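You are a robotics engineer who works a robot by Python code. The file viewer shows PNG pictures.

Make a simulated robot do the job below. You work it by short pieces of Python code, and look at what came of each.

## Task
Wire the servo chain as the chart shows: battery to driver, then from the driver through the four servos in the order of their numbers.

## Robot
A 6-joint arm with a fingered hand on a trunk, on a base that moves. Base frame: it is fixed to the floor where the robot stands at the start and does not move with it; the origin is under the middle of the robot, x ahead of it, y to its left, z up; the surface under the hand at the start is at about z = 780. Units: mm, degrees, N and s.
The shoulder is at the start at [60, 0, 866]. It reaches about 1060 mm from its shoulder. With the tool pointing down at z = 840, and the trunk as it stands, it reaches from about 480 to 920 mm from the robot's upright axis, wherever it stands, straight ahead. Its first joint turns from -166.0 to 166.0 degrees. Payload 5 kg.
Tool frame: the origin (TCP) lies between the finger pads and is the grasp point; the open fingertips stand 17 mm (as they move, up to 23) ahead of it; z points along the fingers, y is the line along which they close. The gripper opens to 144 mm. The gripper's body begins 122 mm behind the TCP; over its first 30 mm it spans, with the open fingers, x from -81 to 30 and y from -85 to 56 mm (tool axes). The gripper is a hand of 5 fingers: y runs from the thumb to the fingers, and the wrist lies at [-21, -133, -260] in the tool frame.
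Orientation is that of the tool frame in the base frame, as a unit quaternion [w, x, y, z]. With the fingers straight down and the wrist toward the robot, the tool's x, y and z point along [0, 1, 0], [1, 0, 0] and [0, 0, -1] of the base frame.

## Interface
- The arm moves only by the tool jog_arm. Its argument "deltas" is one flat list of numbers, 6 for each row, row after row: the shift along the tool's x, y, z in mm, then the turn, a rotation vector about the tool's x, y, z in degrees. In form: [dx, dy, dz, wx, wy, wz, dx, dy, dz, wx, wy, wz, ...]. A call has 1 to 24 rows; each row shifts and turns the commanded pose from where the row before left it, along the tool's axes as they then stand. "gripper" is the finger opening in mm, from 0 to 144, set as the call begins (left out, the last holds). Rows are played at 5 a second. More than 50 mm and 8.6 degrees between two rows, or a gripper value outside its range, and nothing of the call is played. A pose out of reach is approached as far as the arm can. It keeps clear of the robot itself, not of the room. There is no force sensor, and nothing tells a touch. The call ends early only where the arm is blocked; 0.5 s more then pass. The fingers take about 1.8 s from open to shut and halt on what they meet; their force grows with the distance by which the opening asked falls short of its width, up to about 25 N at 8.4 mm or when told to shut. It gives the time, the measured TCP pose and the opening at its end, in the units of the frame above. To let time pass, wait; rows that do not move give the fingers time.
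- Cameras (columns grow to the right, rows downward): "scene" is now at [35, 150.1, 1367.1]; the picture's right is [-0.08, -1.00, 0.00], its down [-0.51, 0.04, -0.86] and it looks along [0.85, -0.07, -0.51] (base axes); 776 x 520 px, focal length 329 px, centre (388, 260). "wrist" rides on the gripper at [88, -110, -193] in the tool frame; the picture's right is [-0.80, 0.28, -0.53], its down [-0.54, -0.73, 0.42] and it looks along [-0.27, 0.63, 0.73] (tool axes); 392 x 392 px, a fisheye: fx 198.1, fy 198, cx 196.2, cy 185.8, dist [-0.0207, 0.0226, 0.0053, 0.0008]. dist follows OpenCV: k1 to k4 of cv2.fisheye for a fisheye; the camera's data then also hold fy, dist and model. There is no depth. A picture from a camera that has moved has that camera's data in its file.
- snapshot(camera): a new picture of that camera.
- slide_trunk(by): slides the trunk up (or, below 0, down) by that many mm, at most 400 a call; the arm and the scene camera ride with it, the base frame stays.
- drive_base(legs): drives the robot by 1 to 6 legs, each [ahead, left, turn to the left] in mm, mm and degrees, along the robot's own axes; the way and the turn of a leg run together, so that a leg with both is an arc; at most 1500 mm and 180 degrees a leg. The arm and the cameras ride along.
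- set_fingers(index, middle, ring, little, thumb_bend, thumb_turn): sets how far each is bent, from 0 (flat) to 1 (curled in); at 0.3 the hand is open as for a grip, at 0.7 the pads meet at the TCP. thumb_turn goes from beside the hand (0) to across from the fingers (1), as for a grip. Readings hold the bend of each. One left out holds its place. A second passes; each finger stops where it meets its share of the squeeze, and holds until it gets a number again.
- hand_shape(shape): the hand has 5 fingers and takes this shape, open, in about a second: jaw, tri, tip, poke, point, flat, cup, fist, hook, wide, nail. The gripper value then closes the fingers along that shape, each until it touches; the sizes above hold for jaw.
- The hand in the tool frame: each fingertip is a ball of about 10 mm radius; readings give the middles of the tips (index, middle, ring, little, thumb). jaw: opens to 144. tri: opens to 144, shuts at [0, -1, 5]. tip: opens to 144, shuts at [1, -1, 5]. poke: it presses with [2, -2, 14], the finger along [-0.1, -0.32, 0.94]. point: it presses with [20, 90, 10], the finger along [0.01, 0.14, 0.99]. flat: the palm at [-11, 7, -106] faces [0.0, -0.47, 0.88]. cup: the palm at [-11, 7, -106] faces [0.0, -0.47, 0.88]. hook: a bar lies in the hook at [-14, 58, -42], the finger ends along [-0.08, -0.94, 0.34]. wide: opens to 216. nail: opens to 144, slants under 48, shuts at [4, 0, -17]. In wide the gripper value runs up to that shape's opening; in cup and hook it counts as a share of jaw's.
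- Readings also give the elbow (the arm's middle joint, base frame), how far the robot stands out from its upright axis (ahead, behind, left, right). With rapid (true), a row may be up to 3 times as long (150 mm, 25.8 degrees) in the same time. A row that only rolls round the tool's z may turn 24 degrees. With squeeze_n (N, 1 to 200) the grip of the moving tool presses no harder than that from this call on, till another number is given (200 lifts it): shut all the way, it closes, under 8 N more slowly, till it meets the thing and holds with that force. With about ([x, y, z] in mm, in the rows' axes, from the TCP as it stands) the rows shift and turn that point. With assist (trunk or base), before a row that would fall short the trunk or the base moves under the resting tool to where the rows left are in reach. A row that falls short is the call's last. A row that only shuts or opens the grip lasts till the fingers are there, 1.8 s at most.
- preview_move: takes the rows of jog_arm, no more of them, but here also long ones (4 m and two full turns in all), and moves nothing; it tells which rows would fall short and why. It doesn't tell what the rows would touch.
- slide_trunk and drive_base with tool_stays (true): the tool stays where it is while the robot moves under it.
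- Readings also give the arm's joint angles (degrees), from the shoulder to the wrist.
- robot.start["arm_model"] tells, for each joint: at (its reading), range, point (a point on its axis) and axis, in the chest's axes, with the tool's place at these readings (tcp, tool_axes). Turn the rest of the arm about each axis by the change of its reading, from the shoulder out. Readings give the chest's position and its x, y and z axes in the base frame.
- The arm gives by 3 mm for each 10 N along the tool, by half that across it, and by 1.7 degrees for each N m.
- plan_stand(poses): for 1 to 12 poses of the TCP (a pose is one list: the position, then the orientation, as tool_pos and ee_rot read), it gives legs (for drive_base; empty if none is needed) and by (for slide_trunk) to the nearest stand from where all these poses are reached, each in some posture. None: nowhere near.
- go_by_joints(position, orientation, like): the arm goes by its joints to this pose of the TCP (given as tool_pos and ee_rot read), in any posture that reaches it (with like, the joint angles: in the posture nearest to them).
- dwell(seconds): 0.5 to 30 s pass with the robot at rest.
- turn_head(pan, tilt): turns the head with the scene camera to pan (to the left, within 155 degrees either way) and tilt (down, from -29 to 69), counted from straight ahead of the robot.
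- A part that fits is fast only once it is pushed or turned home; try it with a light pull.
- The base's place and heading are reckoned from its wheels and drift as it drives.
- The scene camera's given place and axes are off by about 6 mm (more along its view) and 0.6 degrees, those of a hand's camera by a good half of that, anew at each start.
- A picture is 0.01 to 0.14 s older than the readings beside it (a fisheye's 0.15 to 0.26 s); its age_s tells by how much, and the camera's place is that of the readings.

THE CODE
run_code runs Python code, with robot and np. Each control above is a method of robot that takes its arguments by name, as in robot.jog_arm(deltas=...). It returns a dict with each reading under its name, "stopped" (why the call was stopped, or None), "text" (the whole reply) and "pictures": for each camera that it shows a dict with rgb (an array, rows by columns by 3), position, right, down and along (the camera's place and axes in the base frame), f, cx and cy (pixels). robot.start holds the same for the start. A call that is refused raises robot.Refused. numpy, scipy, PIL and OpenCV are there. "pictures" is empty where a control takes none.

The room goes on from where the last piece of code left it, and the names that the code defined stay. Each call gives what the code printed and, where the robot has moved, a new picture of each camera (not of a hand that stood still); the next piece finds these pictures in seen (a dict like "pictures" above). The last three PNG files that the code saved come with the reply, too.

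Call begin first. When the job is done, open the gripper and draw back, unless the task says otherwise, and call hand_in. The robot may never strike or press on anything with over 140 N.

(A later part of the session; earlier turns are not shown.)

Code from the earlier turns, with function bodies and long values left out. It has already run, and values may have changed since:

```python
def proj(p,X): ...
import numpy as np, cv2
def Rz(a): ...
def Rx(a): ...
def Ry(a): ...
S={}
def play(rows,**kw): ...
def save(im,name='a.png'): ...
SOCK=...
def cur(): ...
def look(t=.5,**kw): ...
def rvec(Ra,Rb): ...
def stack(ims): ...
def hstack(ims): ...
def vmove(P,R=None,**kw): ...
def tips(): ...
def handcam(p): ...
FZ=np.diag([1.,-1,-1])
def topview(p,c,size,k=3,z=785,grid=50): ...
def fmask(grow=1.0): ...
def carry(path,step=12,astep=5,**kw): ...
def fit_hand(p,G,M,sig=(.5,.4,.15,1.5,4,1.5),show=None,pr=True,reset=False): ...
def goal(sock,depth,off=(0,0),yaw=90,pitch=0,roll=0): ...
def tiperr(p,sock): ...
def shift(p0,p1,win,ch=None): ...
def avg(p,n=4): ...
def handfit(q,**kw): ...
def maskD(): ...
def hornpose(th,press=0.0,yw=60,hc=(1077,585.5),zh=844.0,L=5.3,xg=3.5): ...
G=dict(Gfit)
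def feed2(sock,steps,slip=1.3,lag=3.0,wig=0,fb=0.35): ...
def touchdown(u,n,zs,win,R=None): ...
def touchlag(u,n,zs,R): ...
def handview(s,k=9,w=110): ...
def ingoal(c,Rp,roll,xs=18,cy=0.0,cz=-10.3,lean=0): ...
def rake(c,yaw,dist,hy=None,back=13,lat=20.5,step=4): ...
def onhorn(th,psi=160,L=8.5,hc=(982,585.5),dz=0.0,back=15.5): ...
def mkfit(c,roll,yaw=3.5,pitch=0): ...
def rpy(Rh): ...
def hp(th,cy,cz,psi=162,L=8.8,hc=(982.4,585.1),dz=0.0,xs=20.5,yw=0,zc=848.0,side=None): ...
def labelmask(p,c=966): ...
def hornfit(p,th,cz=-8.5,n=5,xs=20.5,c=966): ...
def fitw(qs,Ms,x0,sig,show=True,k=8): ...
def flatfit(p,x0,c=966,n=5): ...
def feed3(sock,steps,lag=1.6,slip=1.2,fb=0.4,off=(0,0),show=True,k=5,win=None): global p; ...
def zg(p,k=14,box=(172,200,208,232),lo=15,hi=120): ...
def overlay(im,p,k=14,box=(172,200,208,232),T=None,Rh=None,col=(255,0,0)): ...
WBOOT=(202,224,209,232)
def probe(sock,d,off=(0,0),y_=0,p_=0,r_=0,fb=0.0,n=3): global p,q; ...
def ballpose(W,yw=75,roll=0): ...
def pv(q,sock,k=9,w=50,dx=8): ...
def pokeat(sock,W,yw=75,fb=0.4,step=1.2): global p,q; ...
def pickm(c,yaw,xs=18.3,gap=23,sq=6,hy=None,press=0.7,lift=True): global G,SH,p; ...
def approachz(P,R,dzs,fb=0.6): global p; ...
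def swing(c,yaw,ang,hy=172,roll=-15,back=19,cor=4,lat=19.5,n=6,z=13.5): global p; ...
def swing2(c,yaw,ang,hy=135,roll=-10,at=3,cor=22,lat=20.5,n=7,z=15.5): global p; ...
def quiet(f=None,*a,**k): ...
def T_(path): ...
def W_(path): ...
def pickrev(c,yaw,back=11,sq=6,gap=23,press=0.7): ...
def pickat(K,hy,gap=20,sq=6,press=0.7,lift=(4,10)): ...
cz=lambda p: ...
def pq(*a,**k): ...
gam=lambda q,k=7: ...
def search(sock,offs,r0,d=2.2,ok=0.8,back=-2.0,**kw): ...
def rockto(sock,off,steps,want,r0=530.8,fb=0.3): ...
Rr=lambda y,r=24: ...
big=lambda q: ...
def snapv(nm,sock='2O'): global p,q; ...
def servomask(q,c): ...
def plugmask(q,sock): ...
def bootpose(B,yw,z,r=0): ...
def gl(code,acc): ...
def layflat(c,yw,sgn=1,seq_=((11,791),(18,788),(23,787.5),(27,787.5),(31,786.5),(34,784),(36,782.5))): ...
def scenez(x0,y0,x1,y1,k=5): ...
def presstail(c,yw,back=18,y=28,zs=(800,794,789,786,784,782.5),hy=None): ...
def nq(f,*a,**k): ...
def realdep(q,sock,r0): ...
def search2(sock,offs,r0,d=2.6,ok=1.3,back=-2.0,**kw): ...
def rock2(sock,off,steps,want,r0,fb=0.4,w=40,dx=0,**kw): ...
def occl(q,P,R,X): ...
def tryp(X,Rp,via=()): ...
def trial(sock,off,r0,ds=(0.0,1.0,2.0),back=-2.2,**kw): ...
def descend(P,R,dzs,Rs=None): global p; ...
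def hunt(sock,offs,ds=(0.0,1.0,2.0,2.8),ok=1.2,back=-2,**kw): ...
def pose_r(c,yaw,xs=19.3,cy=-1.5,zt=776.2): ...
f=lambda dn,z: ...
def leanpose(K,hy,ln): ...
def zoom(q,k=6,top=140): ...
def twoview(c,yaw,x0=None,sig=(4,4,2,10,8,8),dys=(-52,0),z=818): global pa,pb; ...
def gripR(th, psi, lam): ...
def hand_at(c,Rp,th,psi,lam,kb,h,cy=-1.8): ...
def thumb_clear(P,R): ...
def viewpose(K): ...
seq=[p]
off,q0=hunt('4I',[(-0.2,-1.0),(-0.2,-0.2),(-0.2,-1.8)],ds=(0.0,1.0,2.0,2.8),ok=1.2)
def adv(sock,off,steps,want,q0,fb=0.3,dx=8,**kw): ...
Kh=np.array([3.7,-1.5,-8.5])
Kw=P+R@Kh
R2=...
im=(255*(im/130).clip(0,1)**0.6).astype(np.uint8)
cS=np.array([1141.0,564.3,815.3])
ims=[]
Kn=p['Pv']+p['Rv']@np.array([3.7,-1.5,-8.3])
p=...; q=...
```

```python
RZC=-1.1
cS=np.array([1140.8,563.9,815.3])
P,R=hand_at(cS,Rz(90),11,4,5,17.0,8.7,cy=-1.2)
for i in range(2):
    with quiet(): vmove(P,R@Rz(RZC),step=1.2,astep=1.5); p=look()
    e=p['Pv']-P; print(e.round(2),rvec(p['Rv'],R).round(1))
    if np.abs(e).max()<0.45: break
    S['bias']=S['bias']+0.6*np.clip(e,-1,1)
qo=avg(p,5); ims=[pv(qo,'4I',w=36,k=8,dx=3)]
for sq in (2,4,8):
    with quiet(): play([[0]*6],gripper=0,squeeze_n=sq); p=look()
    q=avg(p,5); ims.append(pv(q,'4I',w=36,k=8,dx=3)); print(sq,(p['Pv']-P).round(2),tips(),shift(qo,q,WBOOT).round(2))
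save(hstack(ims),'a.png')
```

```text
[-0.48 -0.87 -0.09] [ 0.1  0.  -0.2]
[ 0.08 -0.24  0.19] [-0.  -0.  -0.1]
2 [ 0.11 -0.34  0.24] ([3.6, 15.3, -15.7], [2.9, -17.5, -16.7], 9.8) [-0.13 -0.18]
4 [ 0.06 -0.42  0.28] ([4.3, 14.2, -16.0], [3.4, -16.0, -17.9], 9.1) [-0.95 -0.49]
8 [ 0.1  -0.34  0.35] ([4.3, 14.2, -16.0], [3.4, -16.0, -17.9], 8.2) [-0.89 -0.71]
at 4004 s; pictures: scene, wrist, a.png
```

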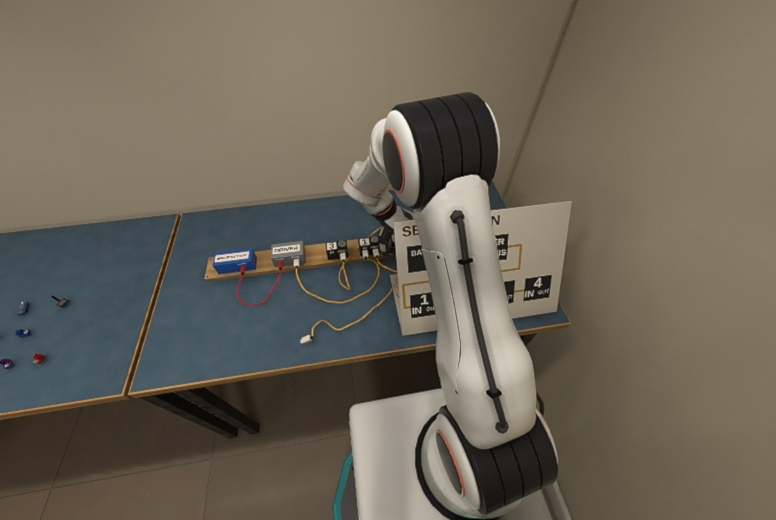

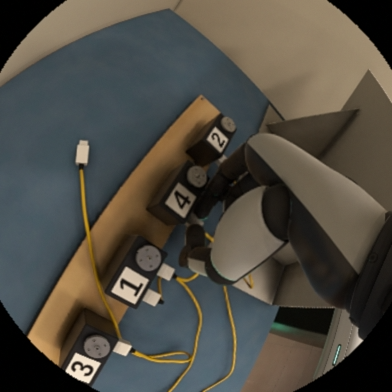

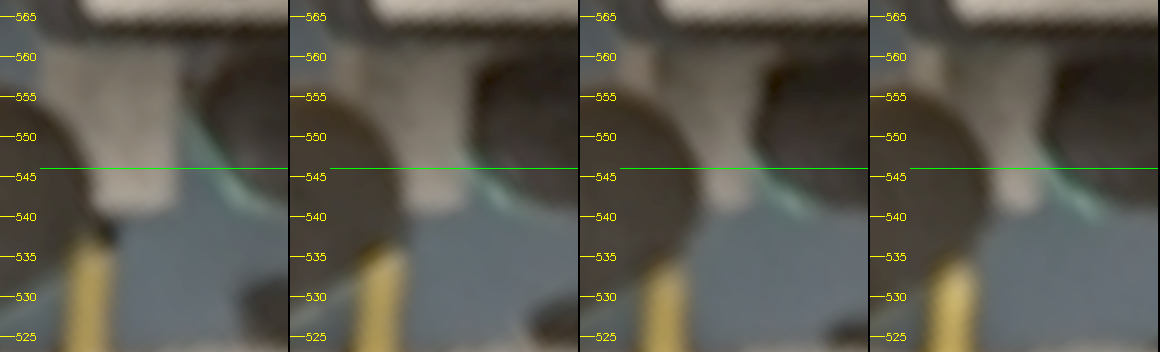

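```python
pg=p; qg=q
G['R']=p['Rv'].T@Rz(90); G['T']=p['Rv'].T@(SOCK['4I']+[0,2.9,0]-p['Pv']); print(G['T'].round(2),rpy(G['R']).round(1),SOCK['4I'],SOCK['2O'])
WREAR=(199,219,206,228); WCAB=(203,226,214,236)
ims=[zoom(q,k=5,top=110)]
for d in (1.5,0,-2,-4):
    with quiet(): e=probe('4I',d,off=(0,0),n=1)
    q=avg(seq[-1],5); print(d,e.round(2),tips(),shift(qg,q,WREAR).round(2),shift(qg,q,WCAB).round(2)); ims.append(zoom(q,k=5,top=110))
save(stack([hstack(ims[:3]),hstack(ims[3:])]),'a.png')
```

```text
[ 27.85   0.02 -11.49] [11.  -3.8 -5. ] [1141.03  568.    816.05] [1266.   568.   816.2]
1.5 [0.1  1.7  0.35] ([4.3, 14.2, -16.0], [3.4, -16.0, -17.9], 8.1) [-0.07 -0.02] [-0.32 -0.27]
0 [0.27 0.37 0.4 ] ([4.3, 14.2, -16.0], [3.4, -16.0, -17.9], 7.9) [-0.09 -0.06] [-0.5  -0.56]
-2 [ 0.44 -0.85 -0.42] ([4.3, 14.2, -16.0], [3.4, -16.0, -17.9], 7.9) [-0.08  0.02] [-0.61 -0.55]
-4 [ 0.78 -3.46 -0.04] ([4.3, 14.2, -16.0], [3.4, -16.0, -17.9], 7.9) [-0.06 -0.03] [-0.34 -0.11]
at 4008 s; pictures: scene, wrist, a.png
```

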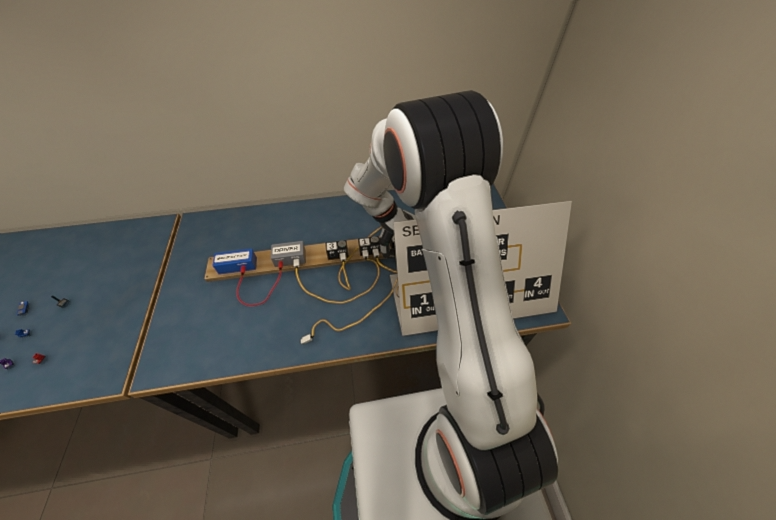

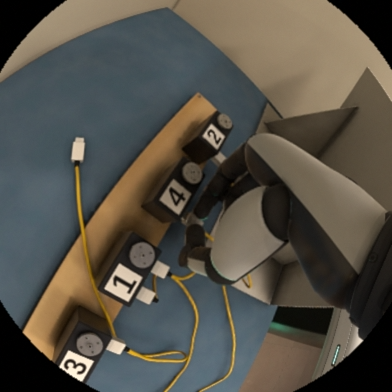

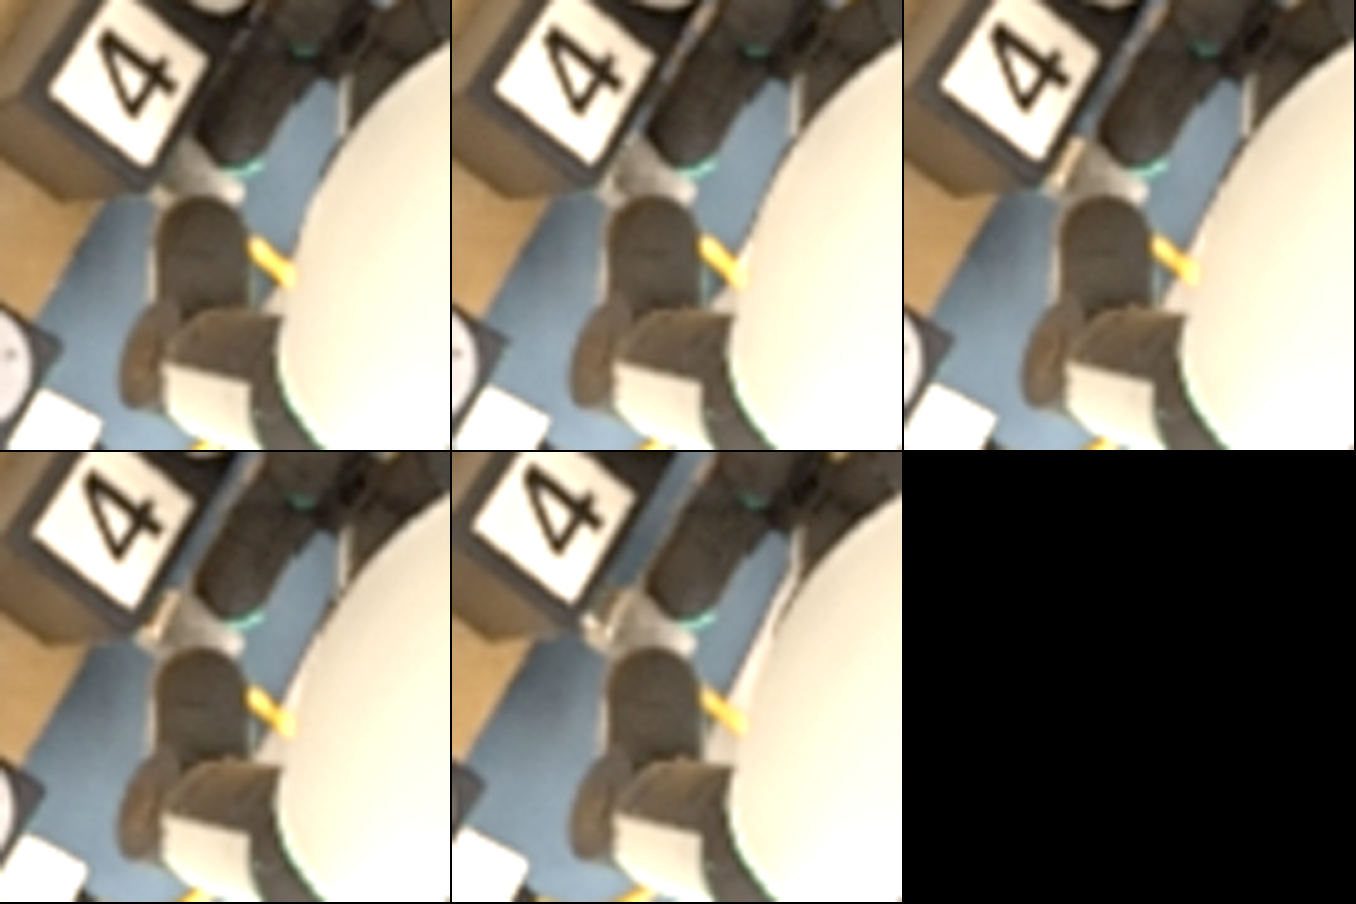

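```python
P4,R4=goal('4I',-4); P2,R2=goal('2O',-4); Rc=R2@Rz(RZC)
path=[(P4+[0,0,32],Rc),(P4+[0,12,52],Rc),(P4+[30,24,56],Rc),(P2+[-30,24,56],Rc),(P2+[18,20,54],Rc),(P2+[0,6,46],Rc),(P2+[0,0,34],Rc)]
print(W_([(P_-S['bias'],R_) for P_,R_ in path+[(P2,Rc),(P2+[0,8,0],Rc)]]))
print('thumb',thumb_clear(*goal('2O',3.3)))
with quiet(): ok=carry(path,step=7,astep=2); p=look()
print(ok,(p['Pv']-path[-1][0]).round(1),rvec(p['Rv'],R2).round(1),p['nf'],tips())
q=avg(p,5); print(shift(qg,q,WREAR).round(2)); save(zoom(q,k=8,top=110),'a.png')
```

```text
(False, 0.0, {'board': (5, 'knuckles'), 'chart': (18, 'knuckles')})
thumb (np.float64(0.6465457528792573), np.float64(3.654429093445838))
True [ 0.6 -1.9  1.2] [ 0.   0.1 -0. ] 2 ([5.3, 14.2, -16.1], [2.6, -15.9, -18.0], 7.9)
[ 0.55 -0.01]
at 4020 s; pictures: scene, wrist, a.png
```

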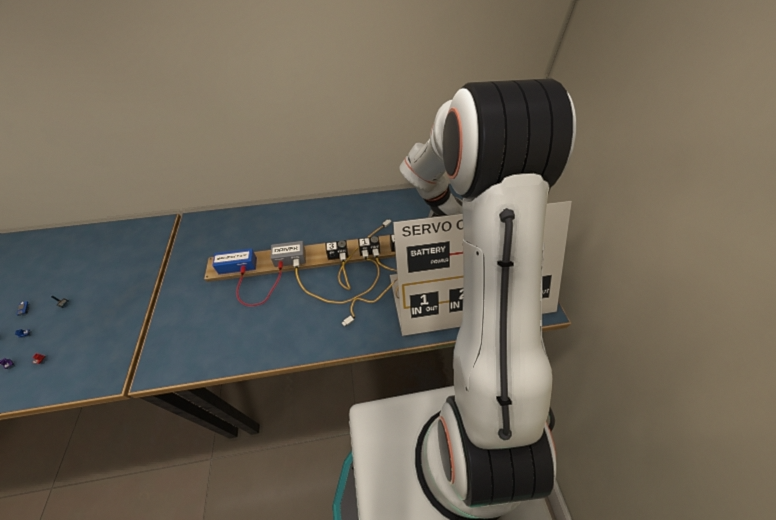

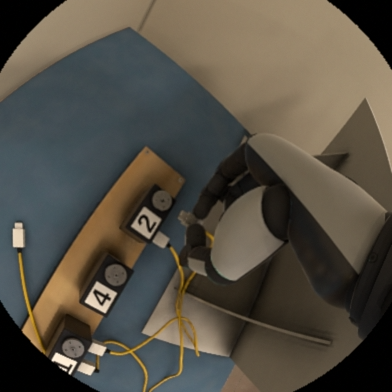

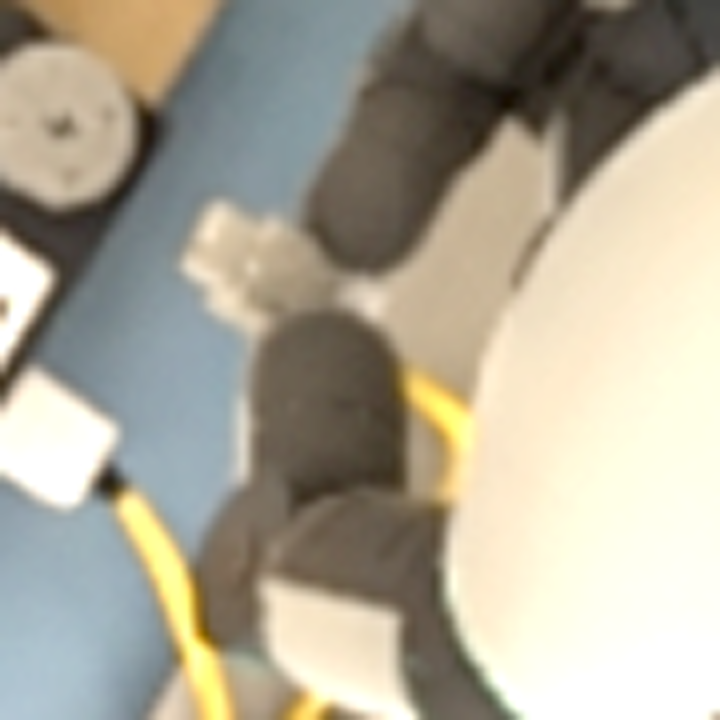

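```python
q=avg(p,8); SH=[]
Treal=G['T']+G['R']@np.array([0,0,-0.7]); cre=Treal-7*G['R'][:,0]
print('pred px',proj(handcam(q),Treal)[0].round(2),Treal.round(2),cre.round(2))
G2=mkfit(cre,11,yaw=-3.8,pitch=-5); G2['K']=cre-17*G['R'][:,0]
c_,R_=fit_hand(q,G2,fmask(1.8),sig=(0.6,0.4,0.1,3,3,2),show=SH); print(c_.round(2),rpy(R_).round(1))
save(stack(SH),'f.png'); qn0=q
```

```text
pred px [180.62 212.53] [ 27.91   0.16 -10.81] [ 20.96  -0.18 -10.12]
  hand [-0.42  0.92 -0.02  6.42 -1.09  2.94] tip [ 27.56  -2.05 -10.85] px [180.23 214.29] [185.08 217.64] rms 3.5 con 32
[ 20.61  -2.01 -10.08] [ 4.9 -0.2 -6.3]
at 4020 s; pictures: f.png
```

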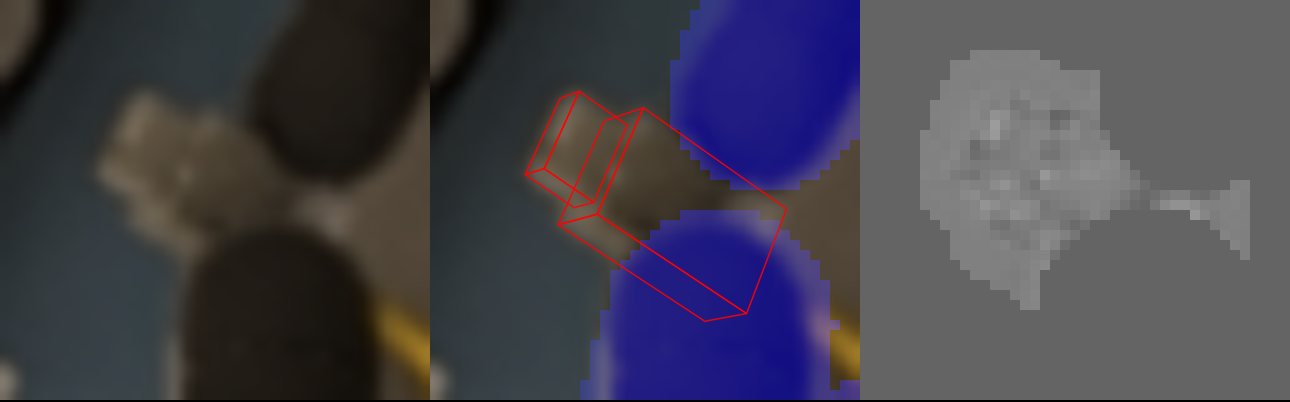

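```python
def zz(q,k=14,top=None,box=(172,204,212,236)):
    x0,y0,x1,y1=box
    im=q['rgb'][y0:y1,x0:x1].astype(float); top=top or np.percentile(im,98); im=(255*(im/top).clip(0,1)**0.8).astype(np.uint8)
    im=cv2.resize(im,None,fx=k,fy=k,interpolation=cv2.INTER_CUBIC)
    for X in range(x0+3,x1,5):
        for Y in range(y0+1,y1,5): cv2.circle(im,((X-x0)*k,(Y-y0)*k),1,(255,0,0),-1)
    return im
def wire(im,q,c,Rp,k=14,box=(172,204,212,236),col=(0,255,0)):
    pc=handcam(q)
    for (xa,xb,w,h) in ((-22,0,7,4),(0,7,5.1,2)):
        V_=np.array([[x_,y_,z_] for x_ in (xa,xb) for y_ in (-w,w) for z_ in (-h,h)])
        U_=(proj(pc,c+V_@Rp.T)-box[:2])*k
        for i in range(8):
            for j in range(i):
                if bin(i^j).count('1')==1: cv2.line(im,tuple(U_[i].astype(int)),tuple(U_[j].astype(int)),col,1)
    return im
A_=[qo,qg,seq[-1],qn0]
save(stack([hstack([zz(a_,top=80) for a_ in A_[:2]]+[wire(zz(qo,top=80),qo,cre,G['R'])]),hstack([zz(a_,top=80) for a_ in A_[2:]]+[wire(zz(qn0,top=80),qn0,cre,G['R'])])]),'a.png')
```

```text
at 4020 s; pictures: a.png
```

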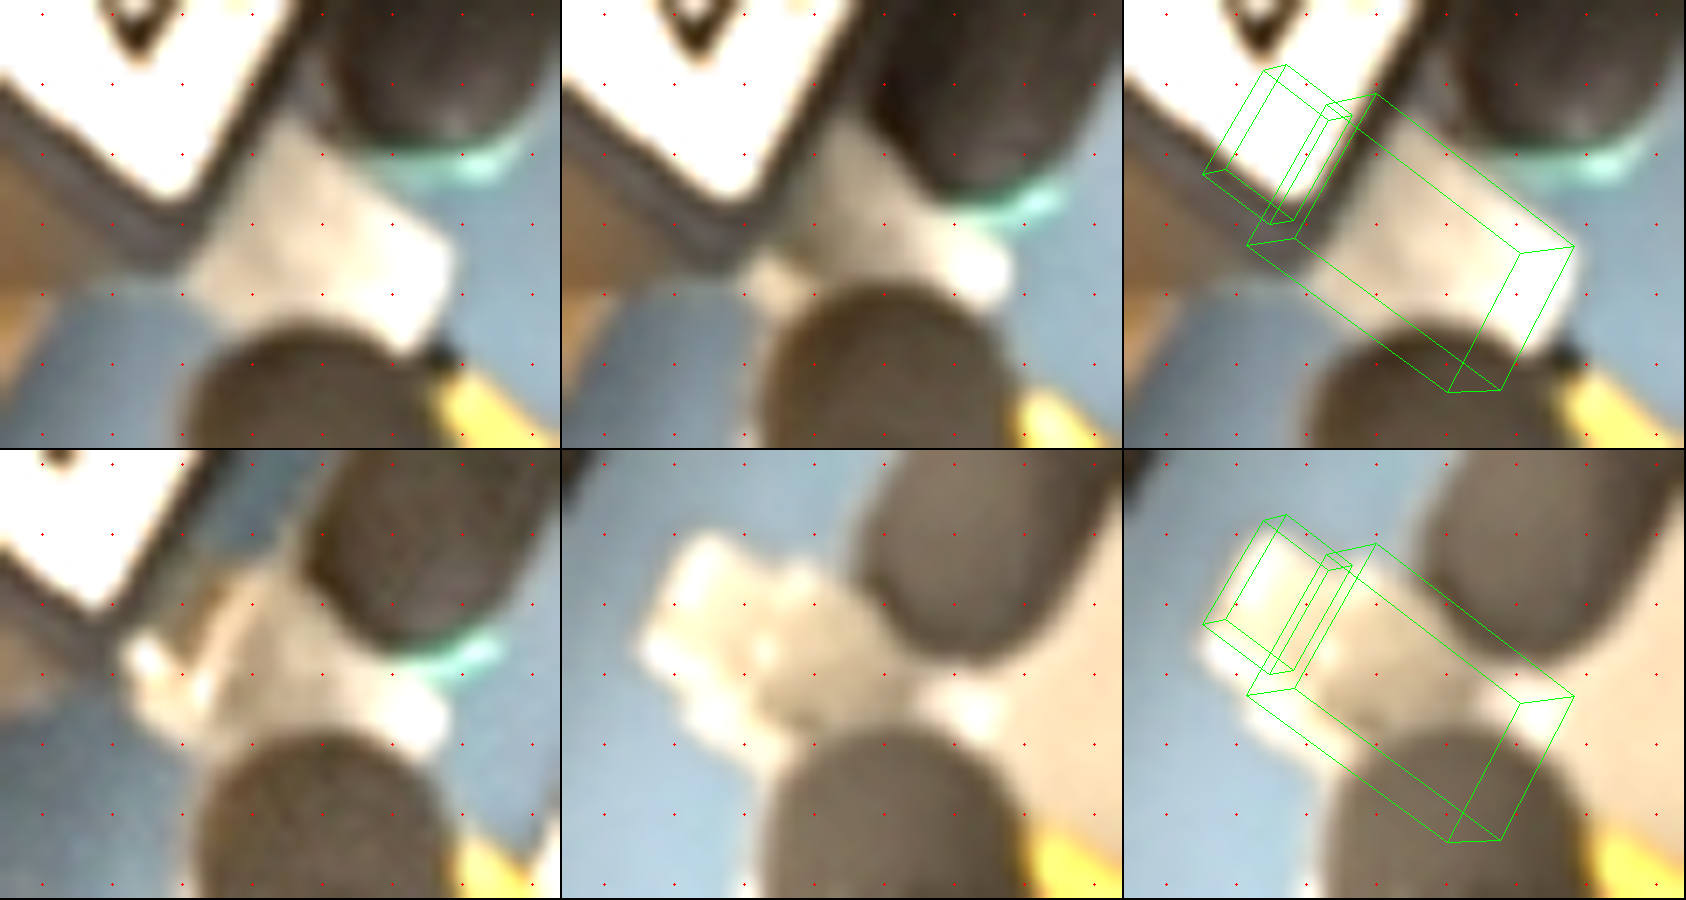

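```python
G['T']=np.array([27.5,-2.1,-11.5]); G['R']=Rx(-10.5)@FZ@Rz(-0.8)@Ry(-5.5)
P2,R2=goal('2O',-3); print(W_([(P2+[0,0,30]-S['bias'],R2),(P2-S['bias'],R2),(P2+[0,7,0]-S['bias'],R2)]),thumb_clear(*goal('2O',3.3,off=(0,0))))
ok=descend(P2,R2@Rz(RZC),[30,18,10,6,3,1,0,0]); print(ok)
with quiet(): p=look()
q=avg(p,6); ref=q; seq=[p]; S['off']=(0,0); S['kw']={}
print(tiperr(p,'2O').round(2),tips())
save(hstack([pv(q,'2O',k=10,dx=-8,w=64)]),'a.png'); save(hstack([zz(qn0,top=80),zz(q,top=80)]),'b.png')
```

```text
(False, 0.0, {'board': (5, 'knuckles')}) (np.float64(0.2867971526996218), np.float64(3.3055468523913323))
30 [ 0.28 -1.76  0.95] [ 0.06 -0.25 -1.06] 2 7.9
18 [ 0.02 -1.15  1.54] [-0.01 -0.38 -1.02] 2 7.9
10 [ 0.34 -0.54 -0.27] [ 0.   -0.28 -1.01] 2 7.9
6 [0.07 0.81 0.12] [ 0.04 -0.23 -1.09] 2 7.9
3 [-0.31 -0.22  0.48] [ 0.04 -0.38 -1.  ] 2 7.9
1 [ 0.36 -0.55 -0.42] [ 0.06 -0.27 -1.04] 2 8.0
0 [ 0.35  0.22 -0.14] [ 0.09 -0.22 -1.01] 2 7.8
0 [ 0.3  -0.02 -0.42] [ 0.07 -0.27 -1.01] 2 7.8
True
[ 0.23 -3.02 -0.22] ([3.5, 14.4, -16.9], [3.8, -15.4, -18.1], 7.8)
at 4030 s; pictures: scene, wrist, a.png, b.png
```

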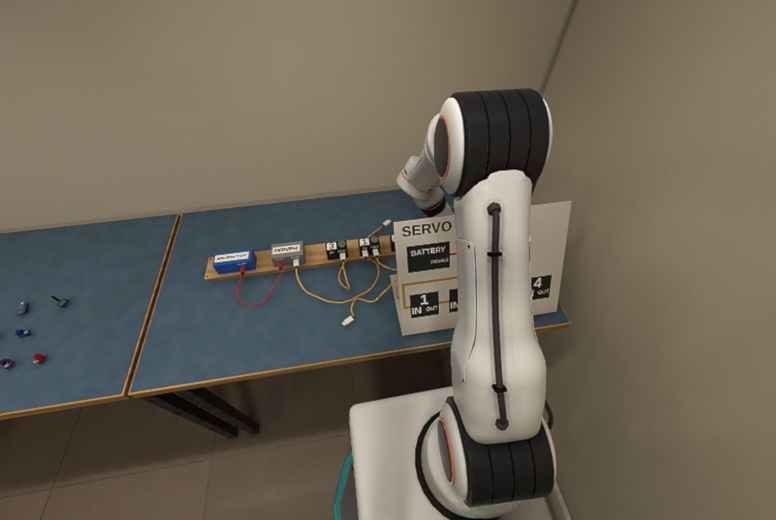

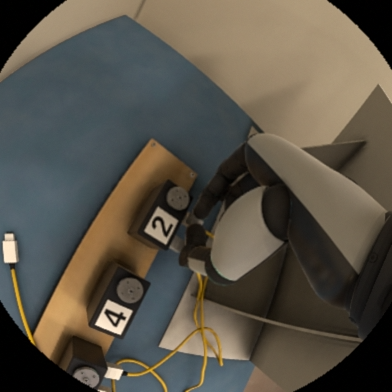

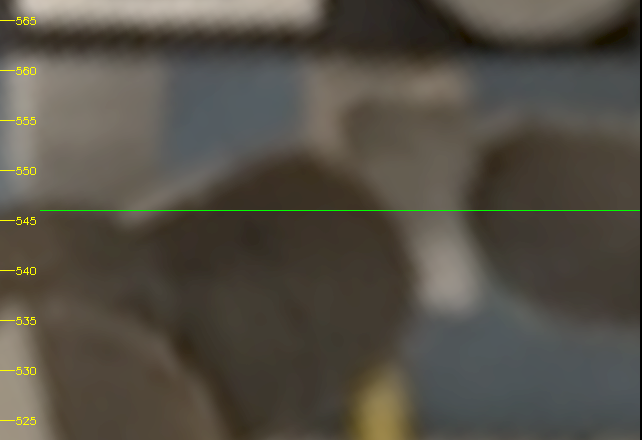

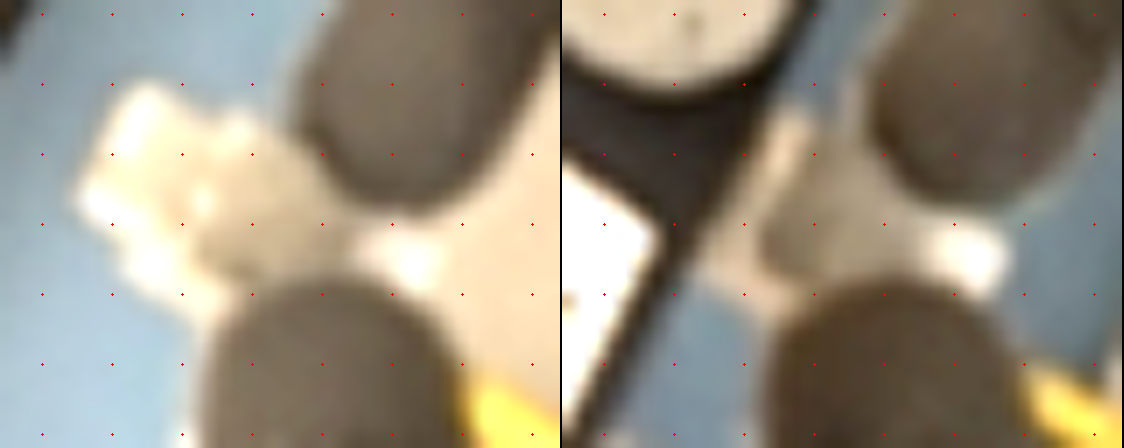

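```python
WB0=WBOOT; WBOOT=(198,220,207,227)
def adv(sock,off,steps,want,q0,fb=0.3,dx=0,lagmax=4.2,slipmax=1.3,**kw):
    ims=[]
    for d,r_ in steps:
        with quiet(): e=probe(sock,d,off=off,r_=r_,fb=fb,n=1,**kw)
        q=avg(seq[-1],5); b_=shift(q0,q,WBOOT); dep=e[1]-1.15*(b_@[0.88,0.47])
        print((d,r_),'tip',e.round(1),'rear',b_.round(1),'cab',shift(q0,q,WCAB).round(1),'real %.2f'%dep,tips()); ims.append(pv(q,sock,dx=dx,w=36,k=8))
        if dep>want or d-dep>lagmax or np.hypot(*b_)>slipmax: break
    save(stack([hstack(ims[i:i+5]) for i in range(0,len(ims),5)]),'a.png')
    return dep,q
with quiet(): probe('2O',-1.5,off=(0,0),fb=0.5,n=1)
q0=avg(seq[-1],6); print(tiperr(seq[-1],'2O').round(2))
dep,q=adv('2O',(0,0),[(-0.5,0),(0.5,0),(1.3,0),(2.1,0)],3.3,q0,lagmax=1.8,slipmax=0.9)
```

```text
[ 0.05 -1.34  0.22]
(-0.5, 0) tip [ 0.2 -0.5  0. ] rear [-0.  -0.1] cab [0.2 0.1] real -0.46 ([3.5, 14.4, -16.9], [3.8, -15.4, -18.1], 7.8)
(0.5, 0) tip [0.1 0.4 0.2] rear [-0. -0.] cab [0.4 0.3] real 0.44 ([3.5, 14.4, -16.9], [3.8, -15.4, -18.1], 7.8)
(1.3, 0) tip [-0.1  0.9  0.2] rear [-0. -0.] cab [0.5 0.3] real 0.96 ([3.5, 14.4, -16.9], [3.8, -15.4, -18.1], 7.8)
(2.1, 0) tip [-0.   1.3 -0.4] rear [-0. -0.] cab [0.9 0.2] real 1.31 ([3.5, 14.4, -16.9], [3.8, -15.4, -18.1], 7.8)
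at 4035 s; pictures: scene, wrist, a.png
```

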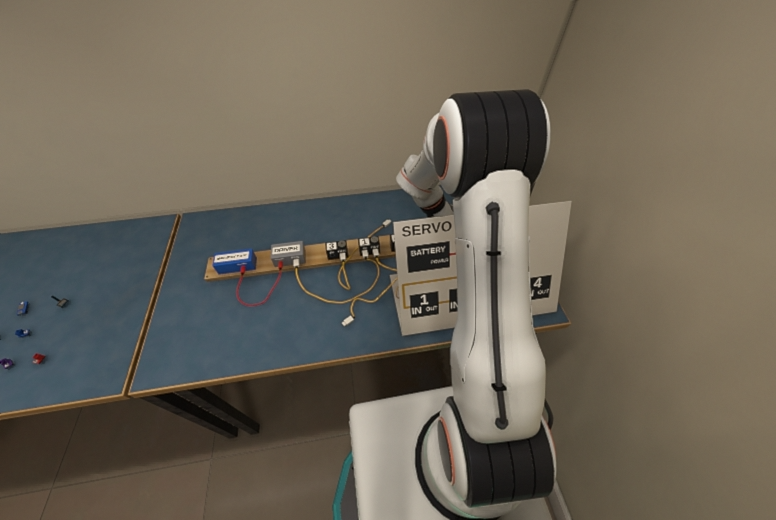

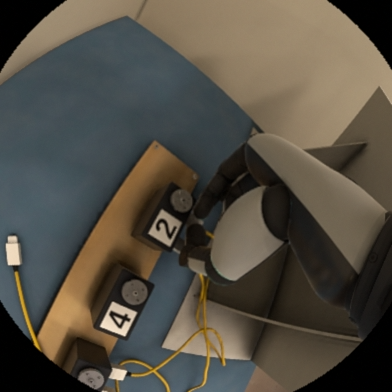

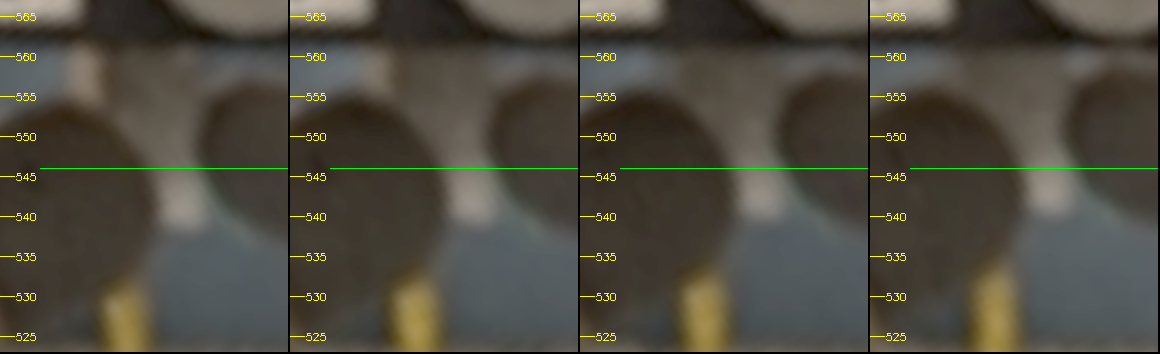

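```python
dep,q=adv('2O',(0,0),[(2.9,1.2),(3.6,-1.2),(4.3,1.0),(5.0,-0.5)],3.4,q0,lagmax=2.4,slipmax=0.6)
save(hstack([zz(q0,top=70),zz(q,top=70)]),'b.png')
```

```text
(2.9, 1.2) tip [-0.2  2.3 -0.2] rear [0.4 0.4] cab [1.1 0.6] real 1.66 ([3.5, 14.4, -16.9], [3.8, -15.4, -18.1], 7.8)
(3.6, -1.2) tip [-0.3  2.7  0.4] rear [0.8 0.4] cab [ 1.  -0.3] real 1.75 ([3.5, 14.4, -16.9], [3.8, -15.4, -18.1], 7.7)
at 4038 s; pictures: scene, wrist, a.png, b.png
```

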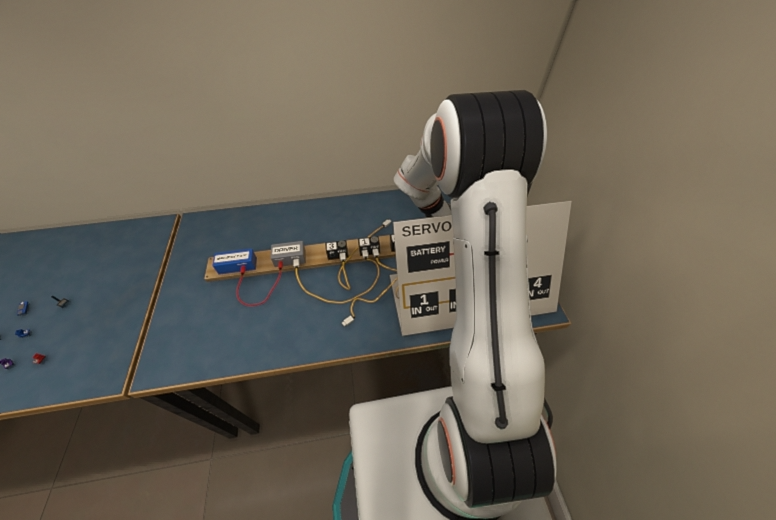

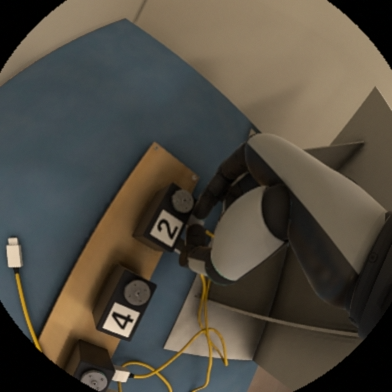

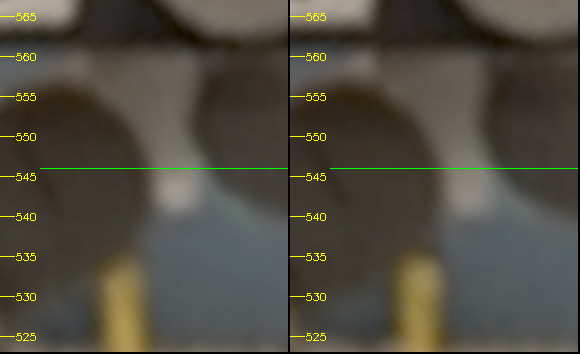

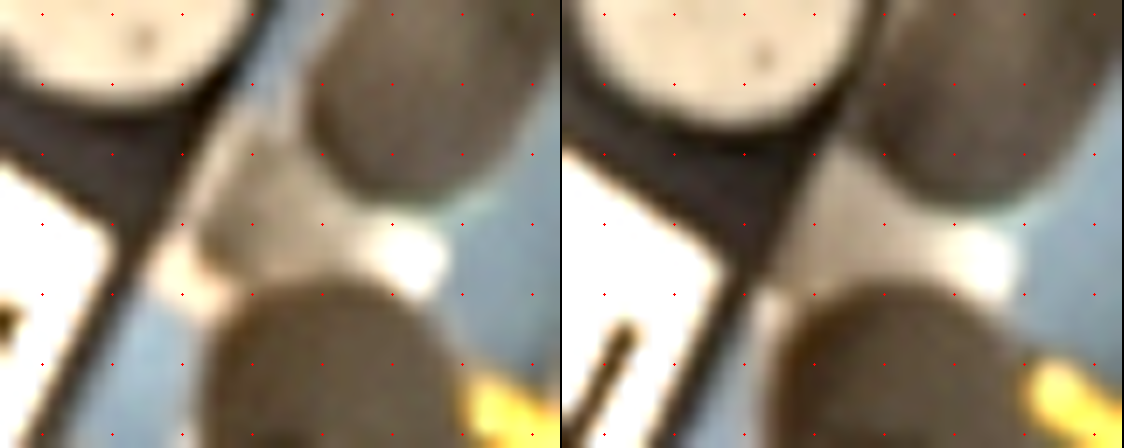

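```python
with quiet():
    probe('2O',3.0,off=(0,0),n=1)
    play([[0]*6],gripper=0,squeeze_n=12); p=look()
q=avg(p,5); print(tiperr(p,'2O').round(1),shift(q0,q,WBOOT).round(1),tips())
dep,q=adv('2O',(0,-0.1),[(3.8,0),(4.5,1.2),(5.2,-1.2),(5.9,0.6),(6.5,-0.6)],3.4,q0,lagmax=3.8,slipmax=1.7)
save(hstack([zz(q0,top=70),zz(q,top=70)]),'b.png')
```

```text
[0.  2.6 0.3] [0.3 0.6] ([3.8, 13.1, -15.5], [3.8, -15.4, -18.1], 6.8)
(3.8, 0) tip [-0.   2.6  0.3] rear [0.3 0.7] cab [1.1 0.3] real 1.92 ([3.8, 13.1, -15.5], [3.8, -15.4, -18.1], 6.8)
(4.5, 1.2) tip [ 0.4  2.8 -0.4] rear [0.6 0.8] cab [1.2 0.4] real 1.84 ([3.8, 13.1, -15.5], [3.8, -15.4, -18.1], 6.2)
(5.2, -1.2) tip [0.4 3.5 0.1] rear [1.  0.6] cab [ 1.8 -0.2] real 2.26 ([3.9, 13.4, -14.9], [3.8, -15.4, -18.1], 6.0)
(5.9, 0.6) tip [ 0.2  4.6 -0.3] rear [1.9 1. ] cab [ 2.7 -1.2] real 2.12 ([3.6, 12.1, -16.2], [3.8, -15.4, -18.1], 6.0)
at 4044 s; pictures: scene, wrist, a.png, b.png
```

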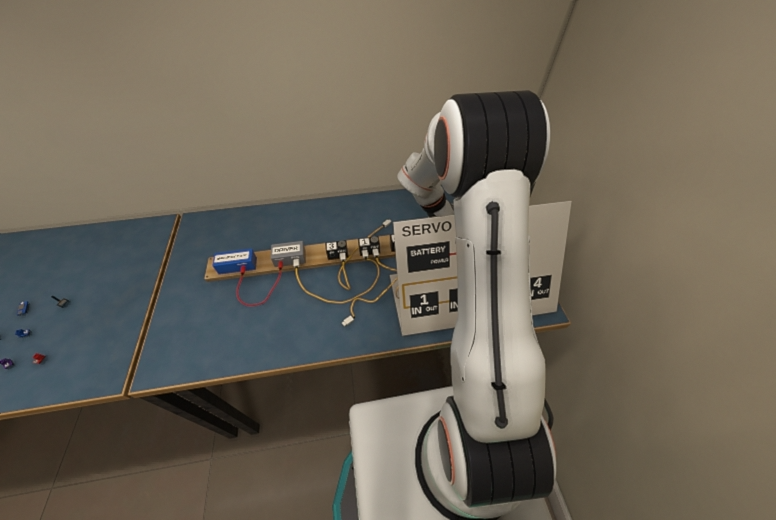

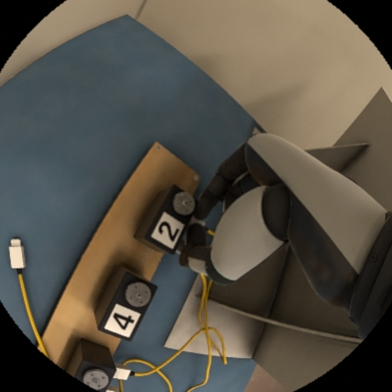

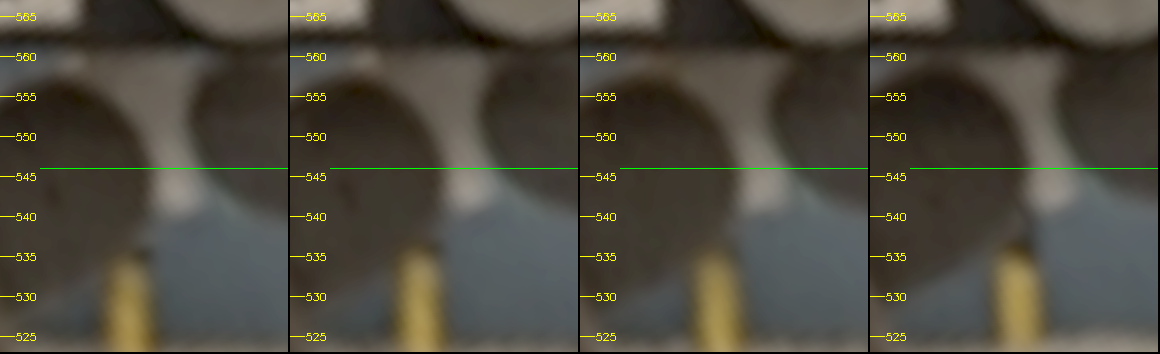

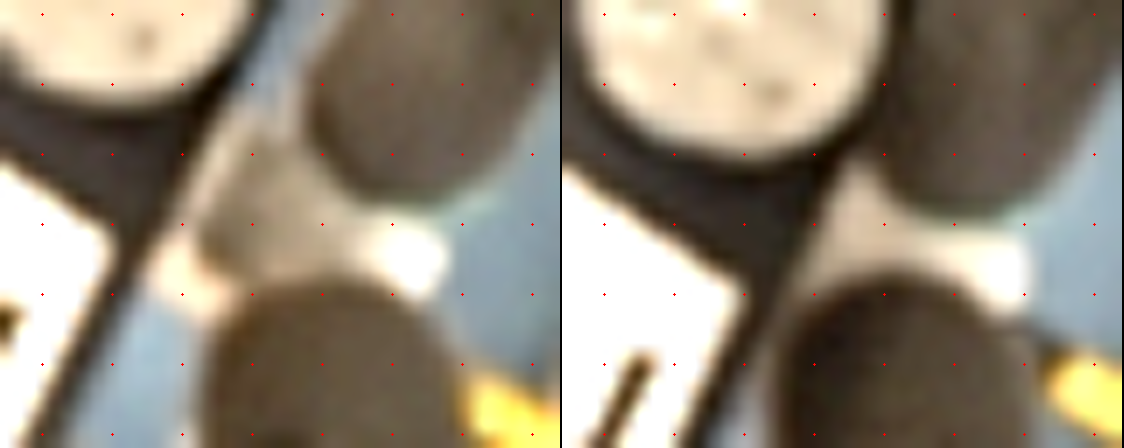

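```python
with quiet():
    e=probe('2O',4.8,off=(0,0),n=1)
q=avg(seq[-1],5); ims=[pv(q,'2O',dx=0,w=40,k=10)]; print(e.round(1))
with quiet(): play([[0]*6],gripper=0,squeeze_n=4); p=look()
q=avg(p,5); ims.append(pv(q,'2O',dx=0,w=40,k=10)); print(tips())
with quiet(): play([[0]*6],gripper=12); p=look()
q=avg(p,5); ims.append(pv(q,'2O',dx=0,w=40,k=10)); print(tips(),tiperr(p,'2O').round(1))
save(hstack(ims),'a.png')
```

```text
[ 0.4  4.8 -0. ]
([4.5, 12.8, -16.1], [3.8, -15.4, -18.1], 6.4)
([3.4, 14.7, -15.7], [2.6, -17.1, -18.4], 11.1) [0.7 5.5 0.5]
at 4048 s; pictures: scene, wrist, a.png
```

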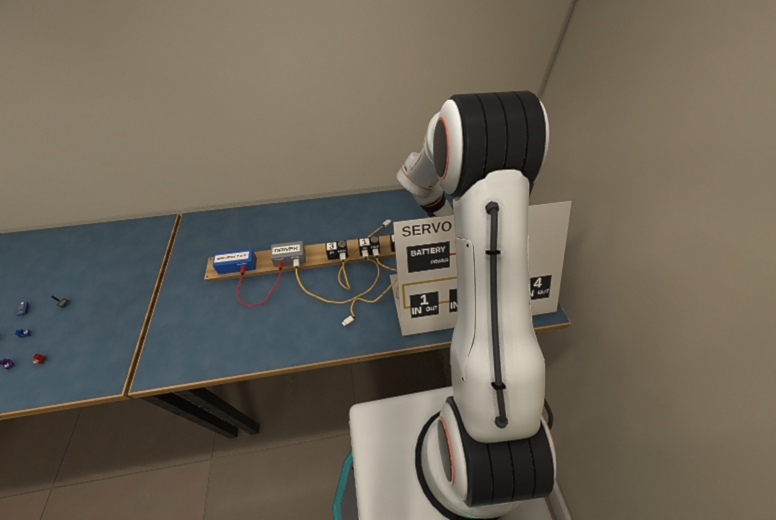

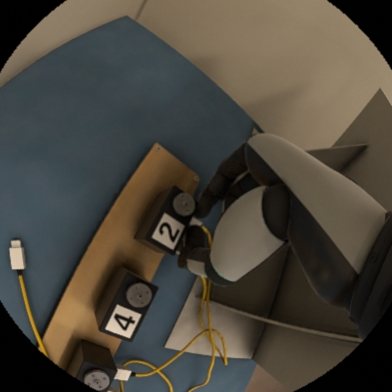

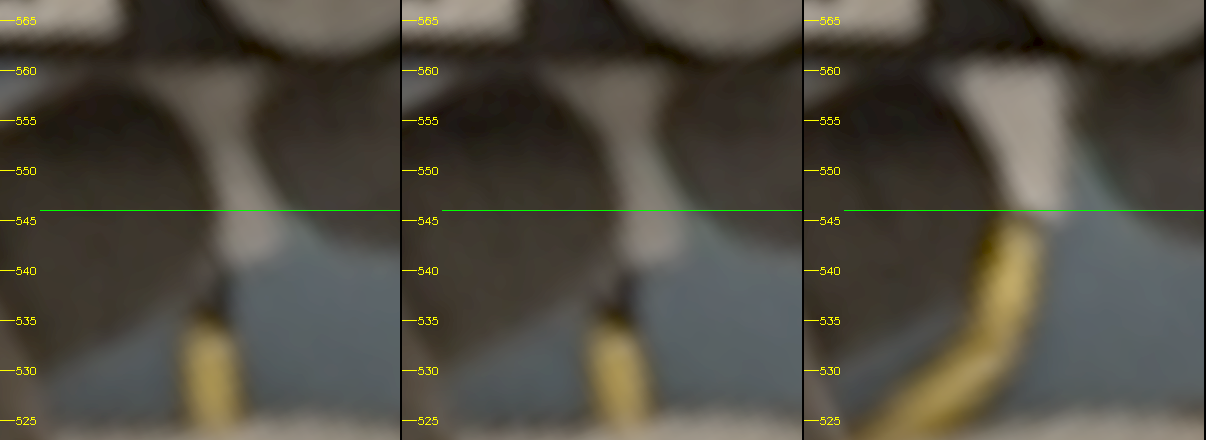

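```python
q=avg(look(),8)
save(zz(q,k=12,top=80,box=(160,190,240,280)),'a.png')
```

```text
at 4049 s; pictures: scene, wrist, a.png
```

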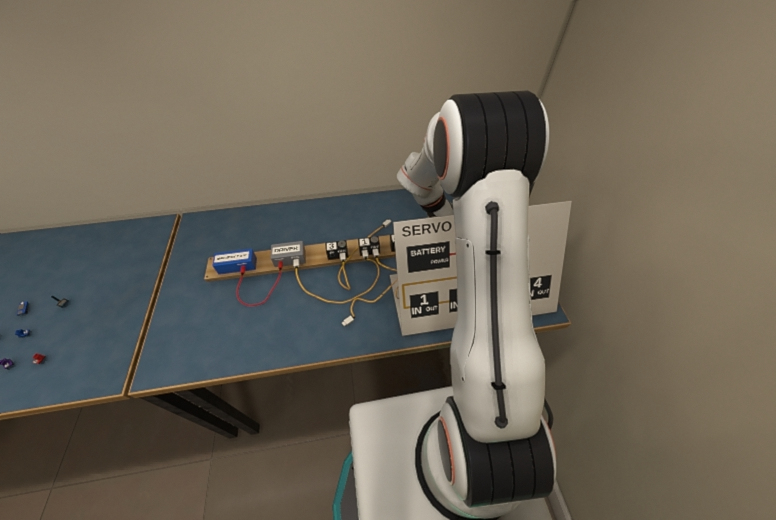

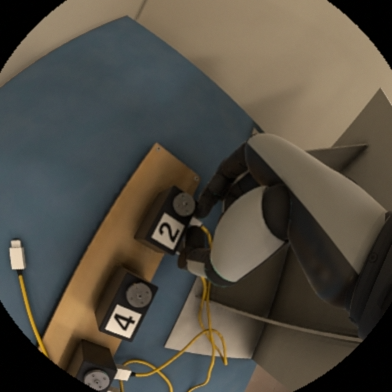

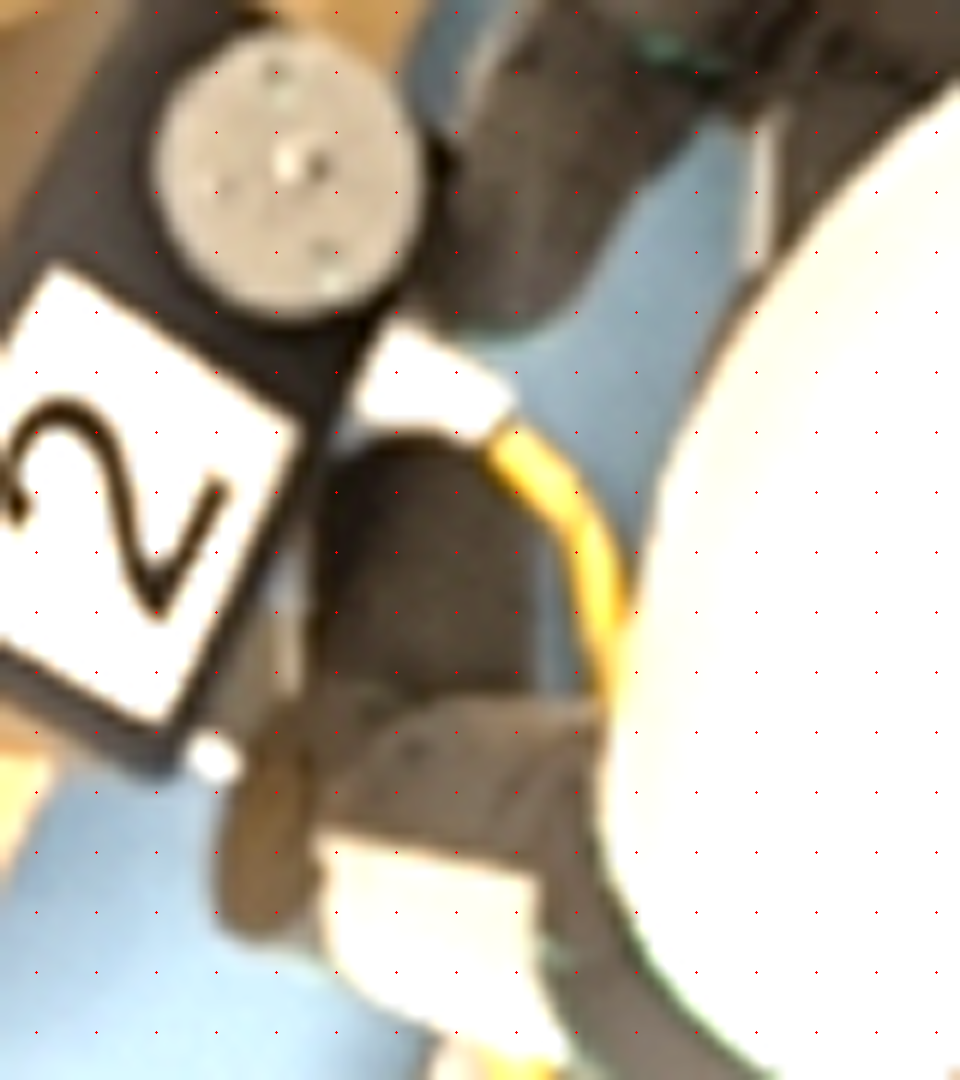

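```python
WBOOT=WB0
P,R=goal('2O',4.8); R=R@Rz(RZC)
with quiet():
    play([[0]*6],gripper=18,squeeze_n=200)
    vmove(P+[0,-2,10],R,step=2); vmove(P+[0,0,30],R,step=5); vmove(P+[10,5,55],R,step=8,gripper=40); p=look()
q=avg(p,5)
save(topview(q,(1220,520),(200,160),k=5,z=800,grid=20),'a.png')
```

```text
at 4054 s; pictures: scene, wrist, a.png
```

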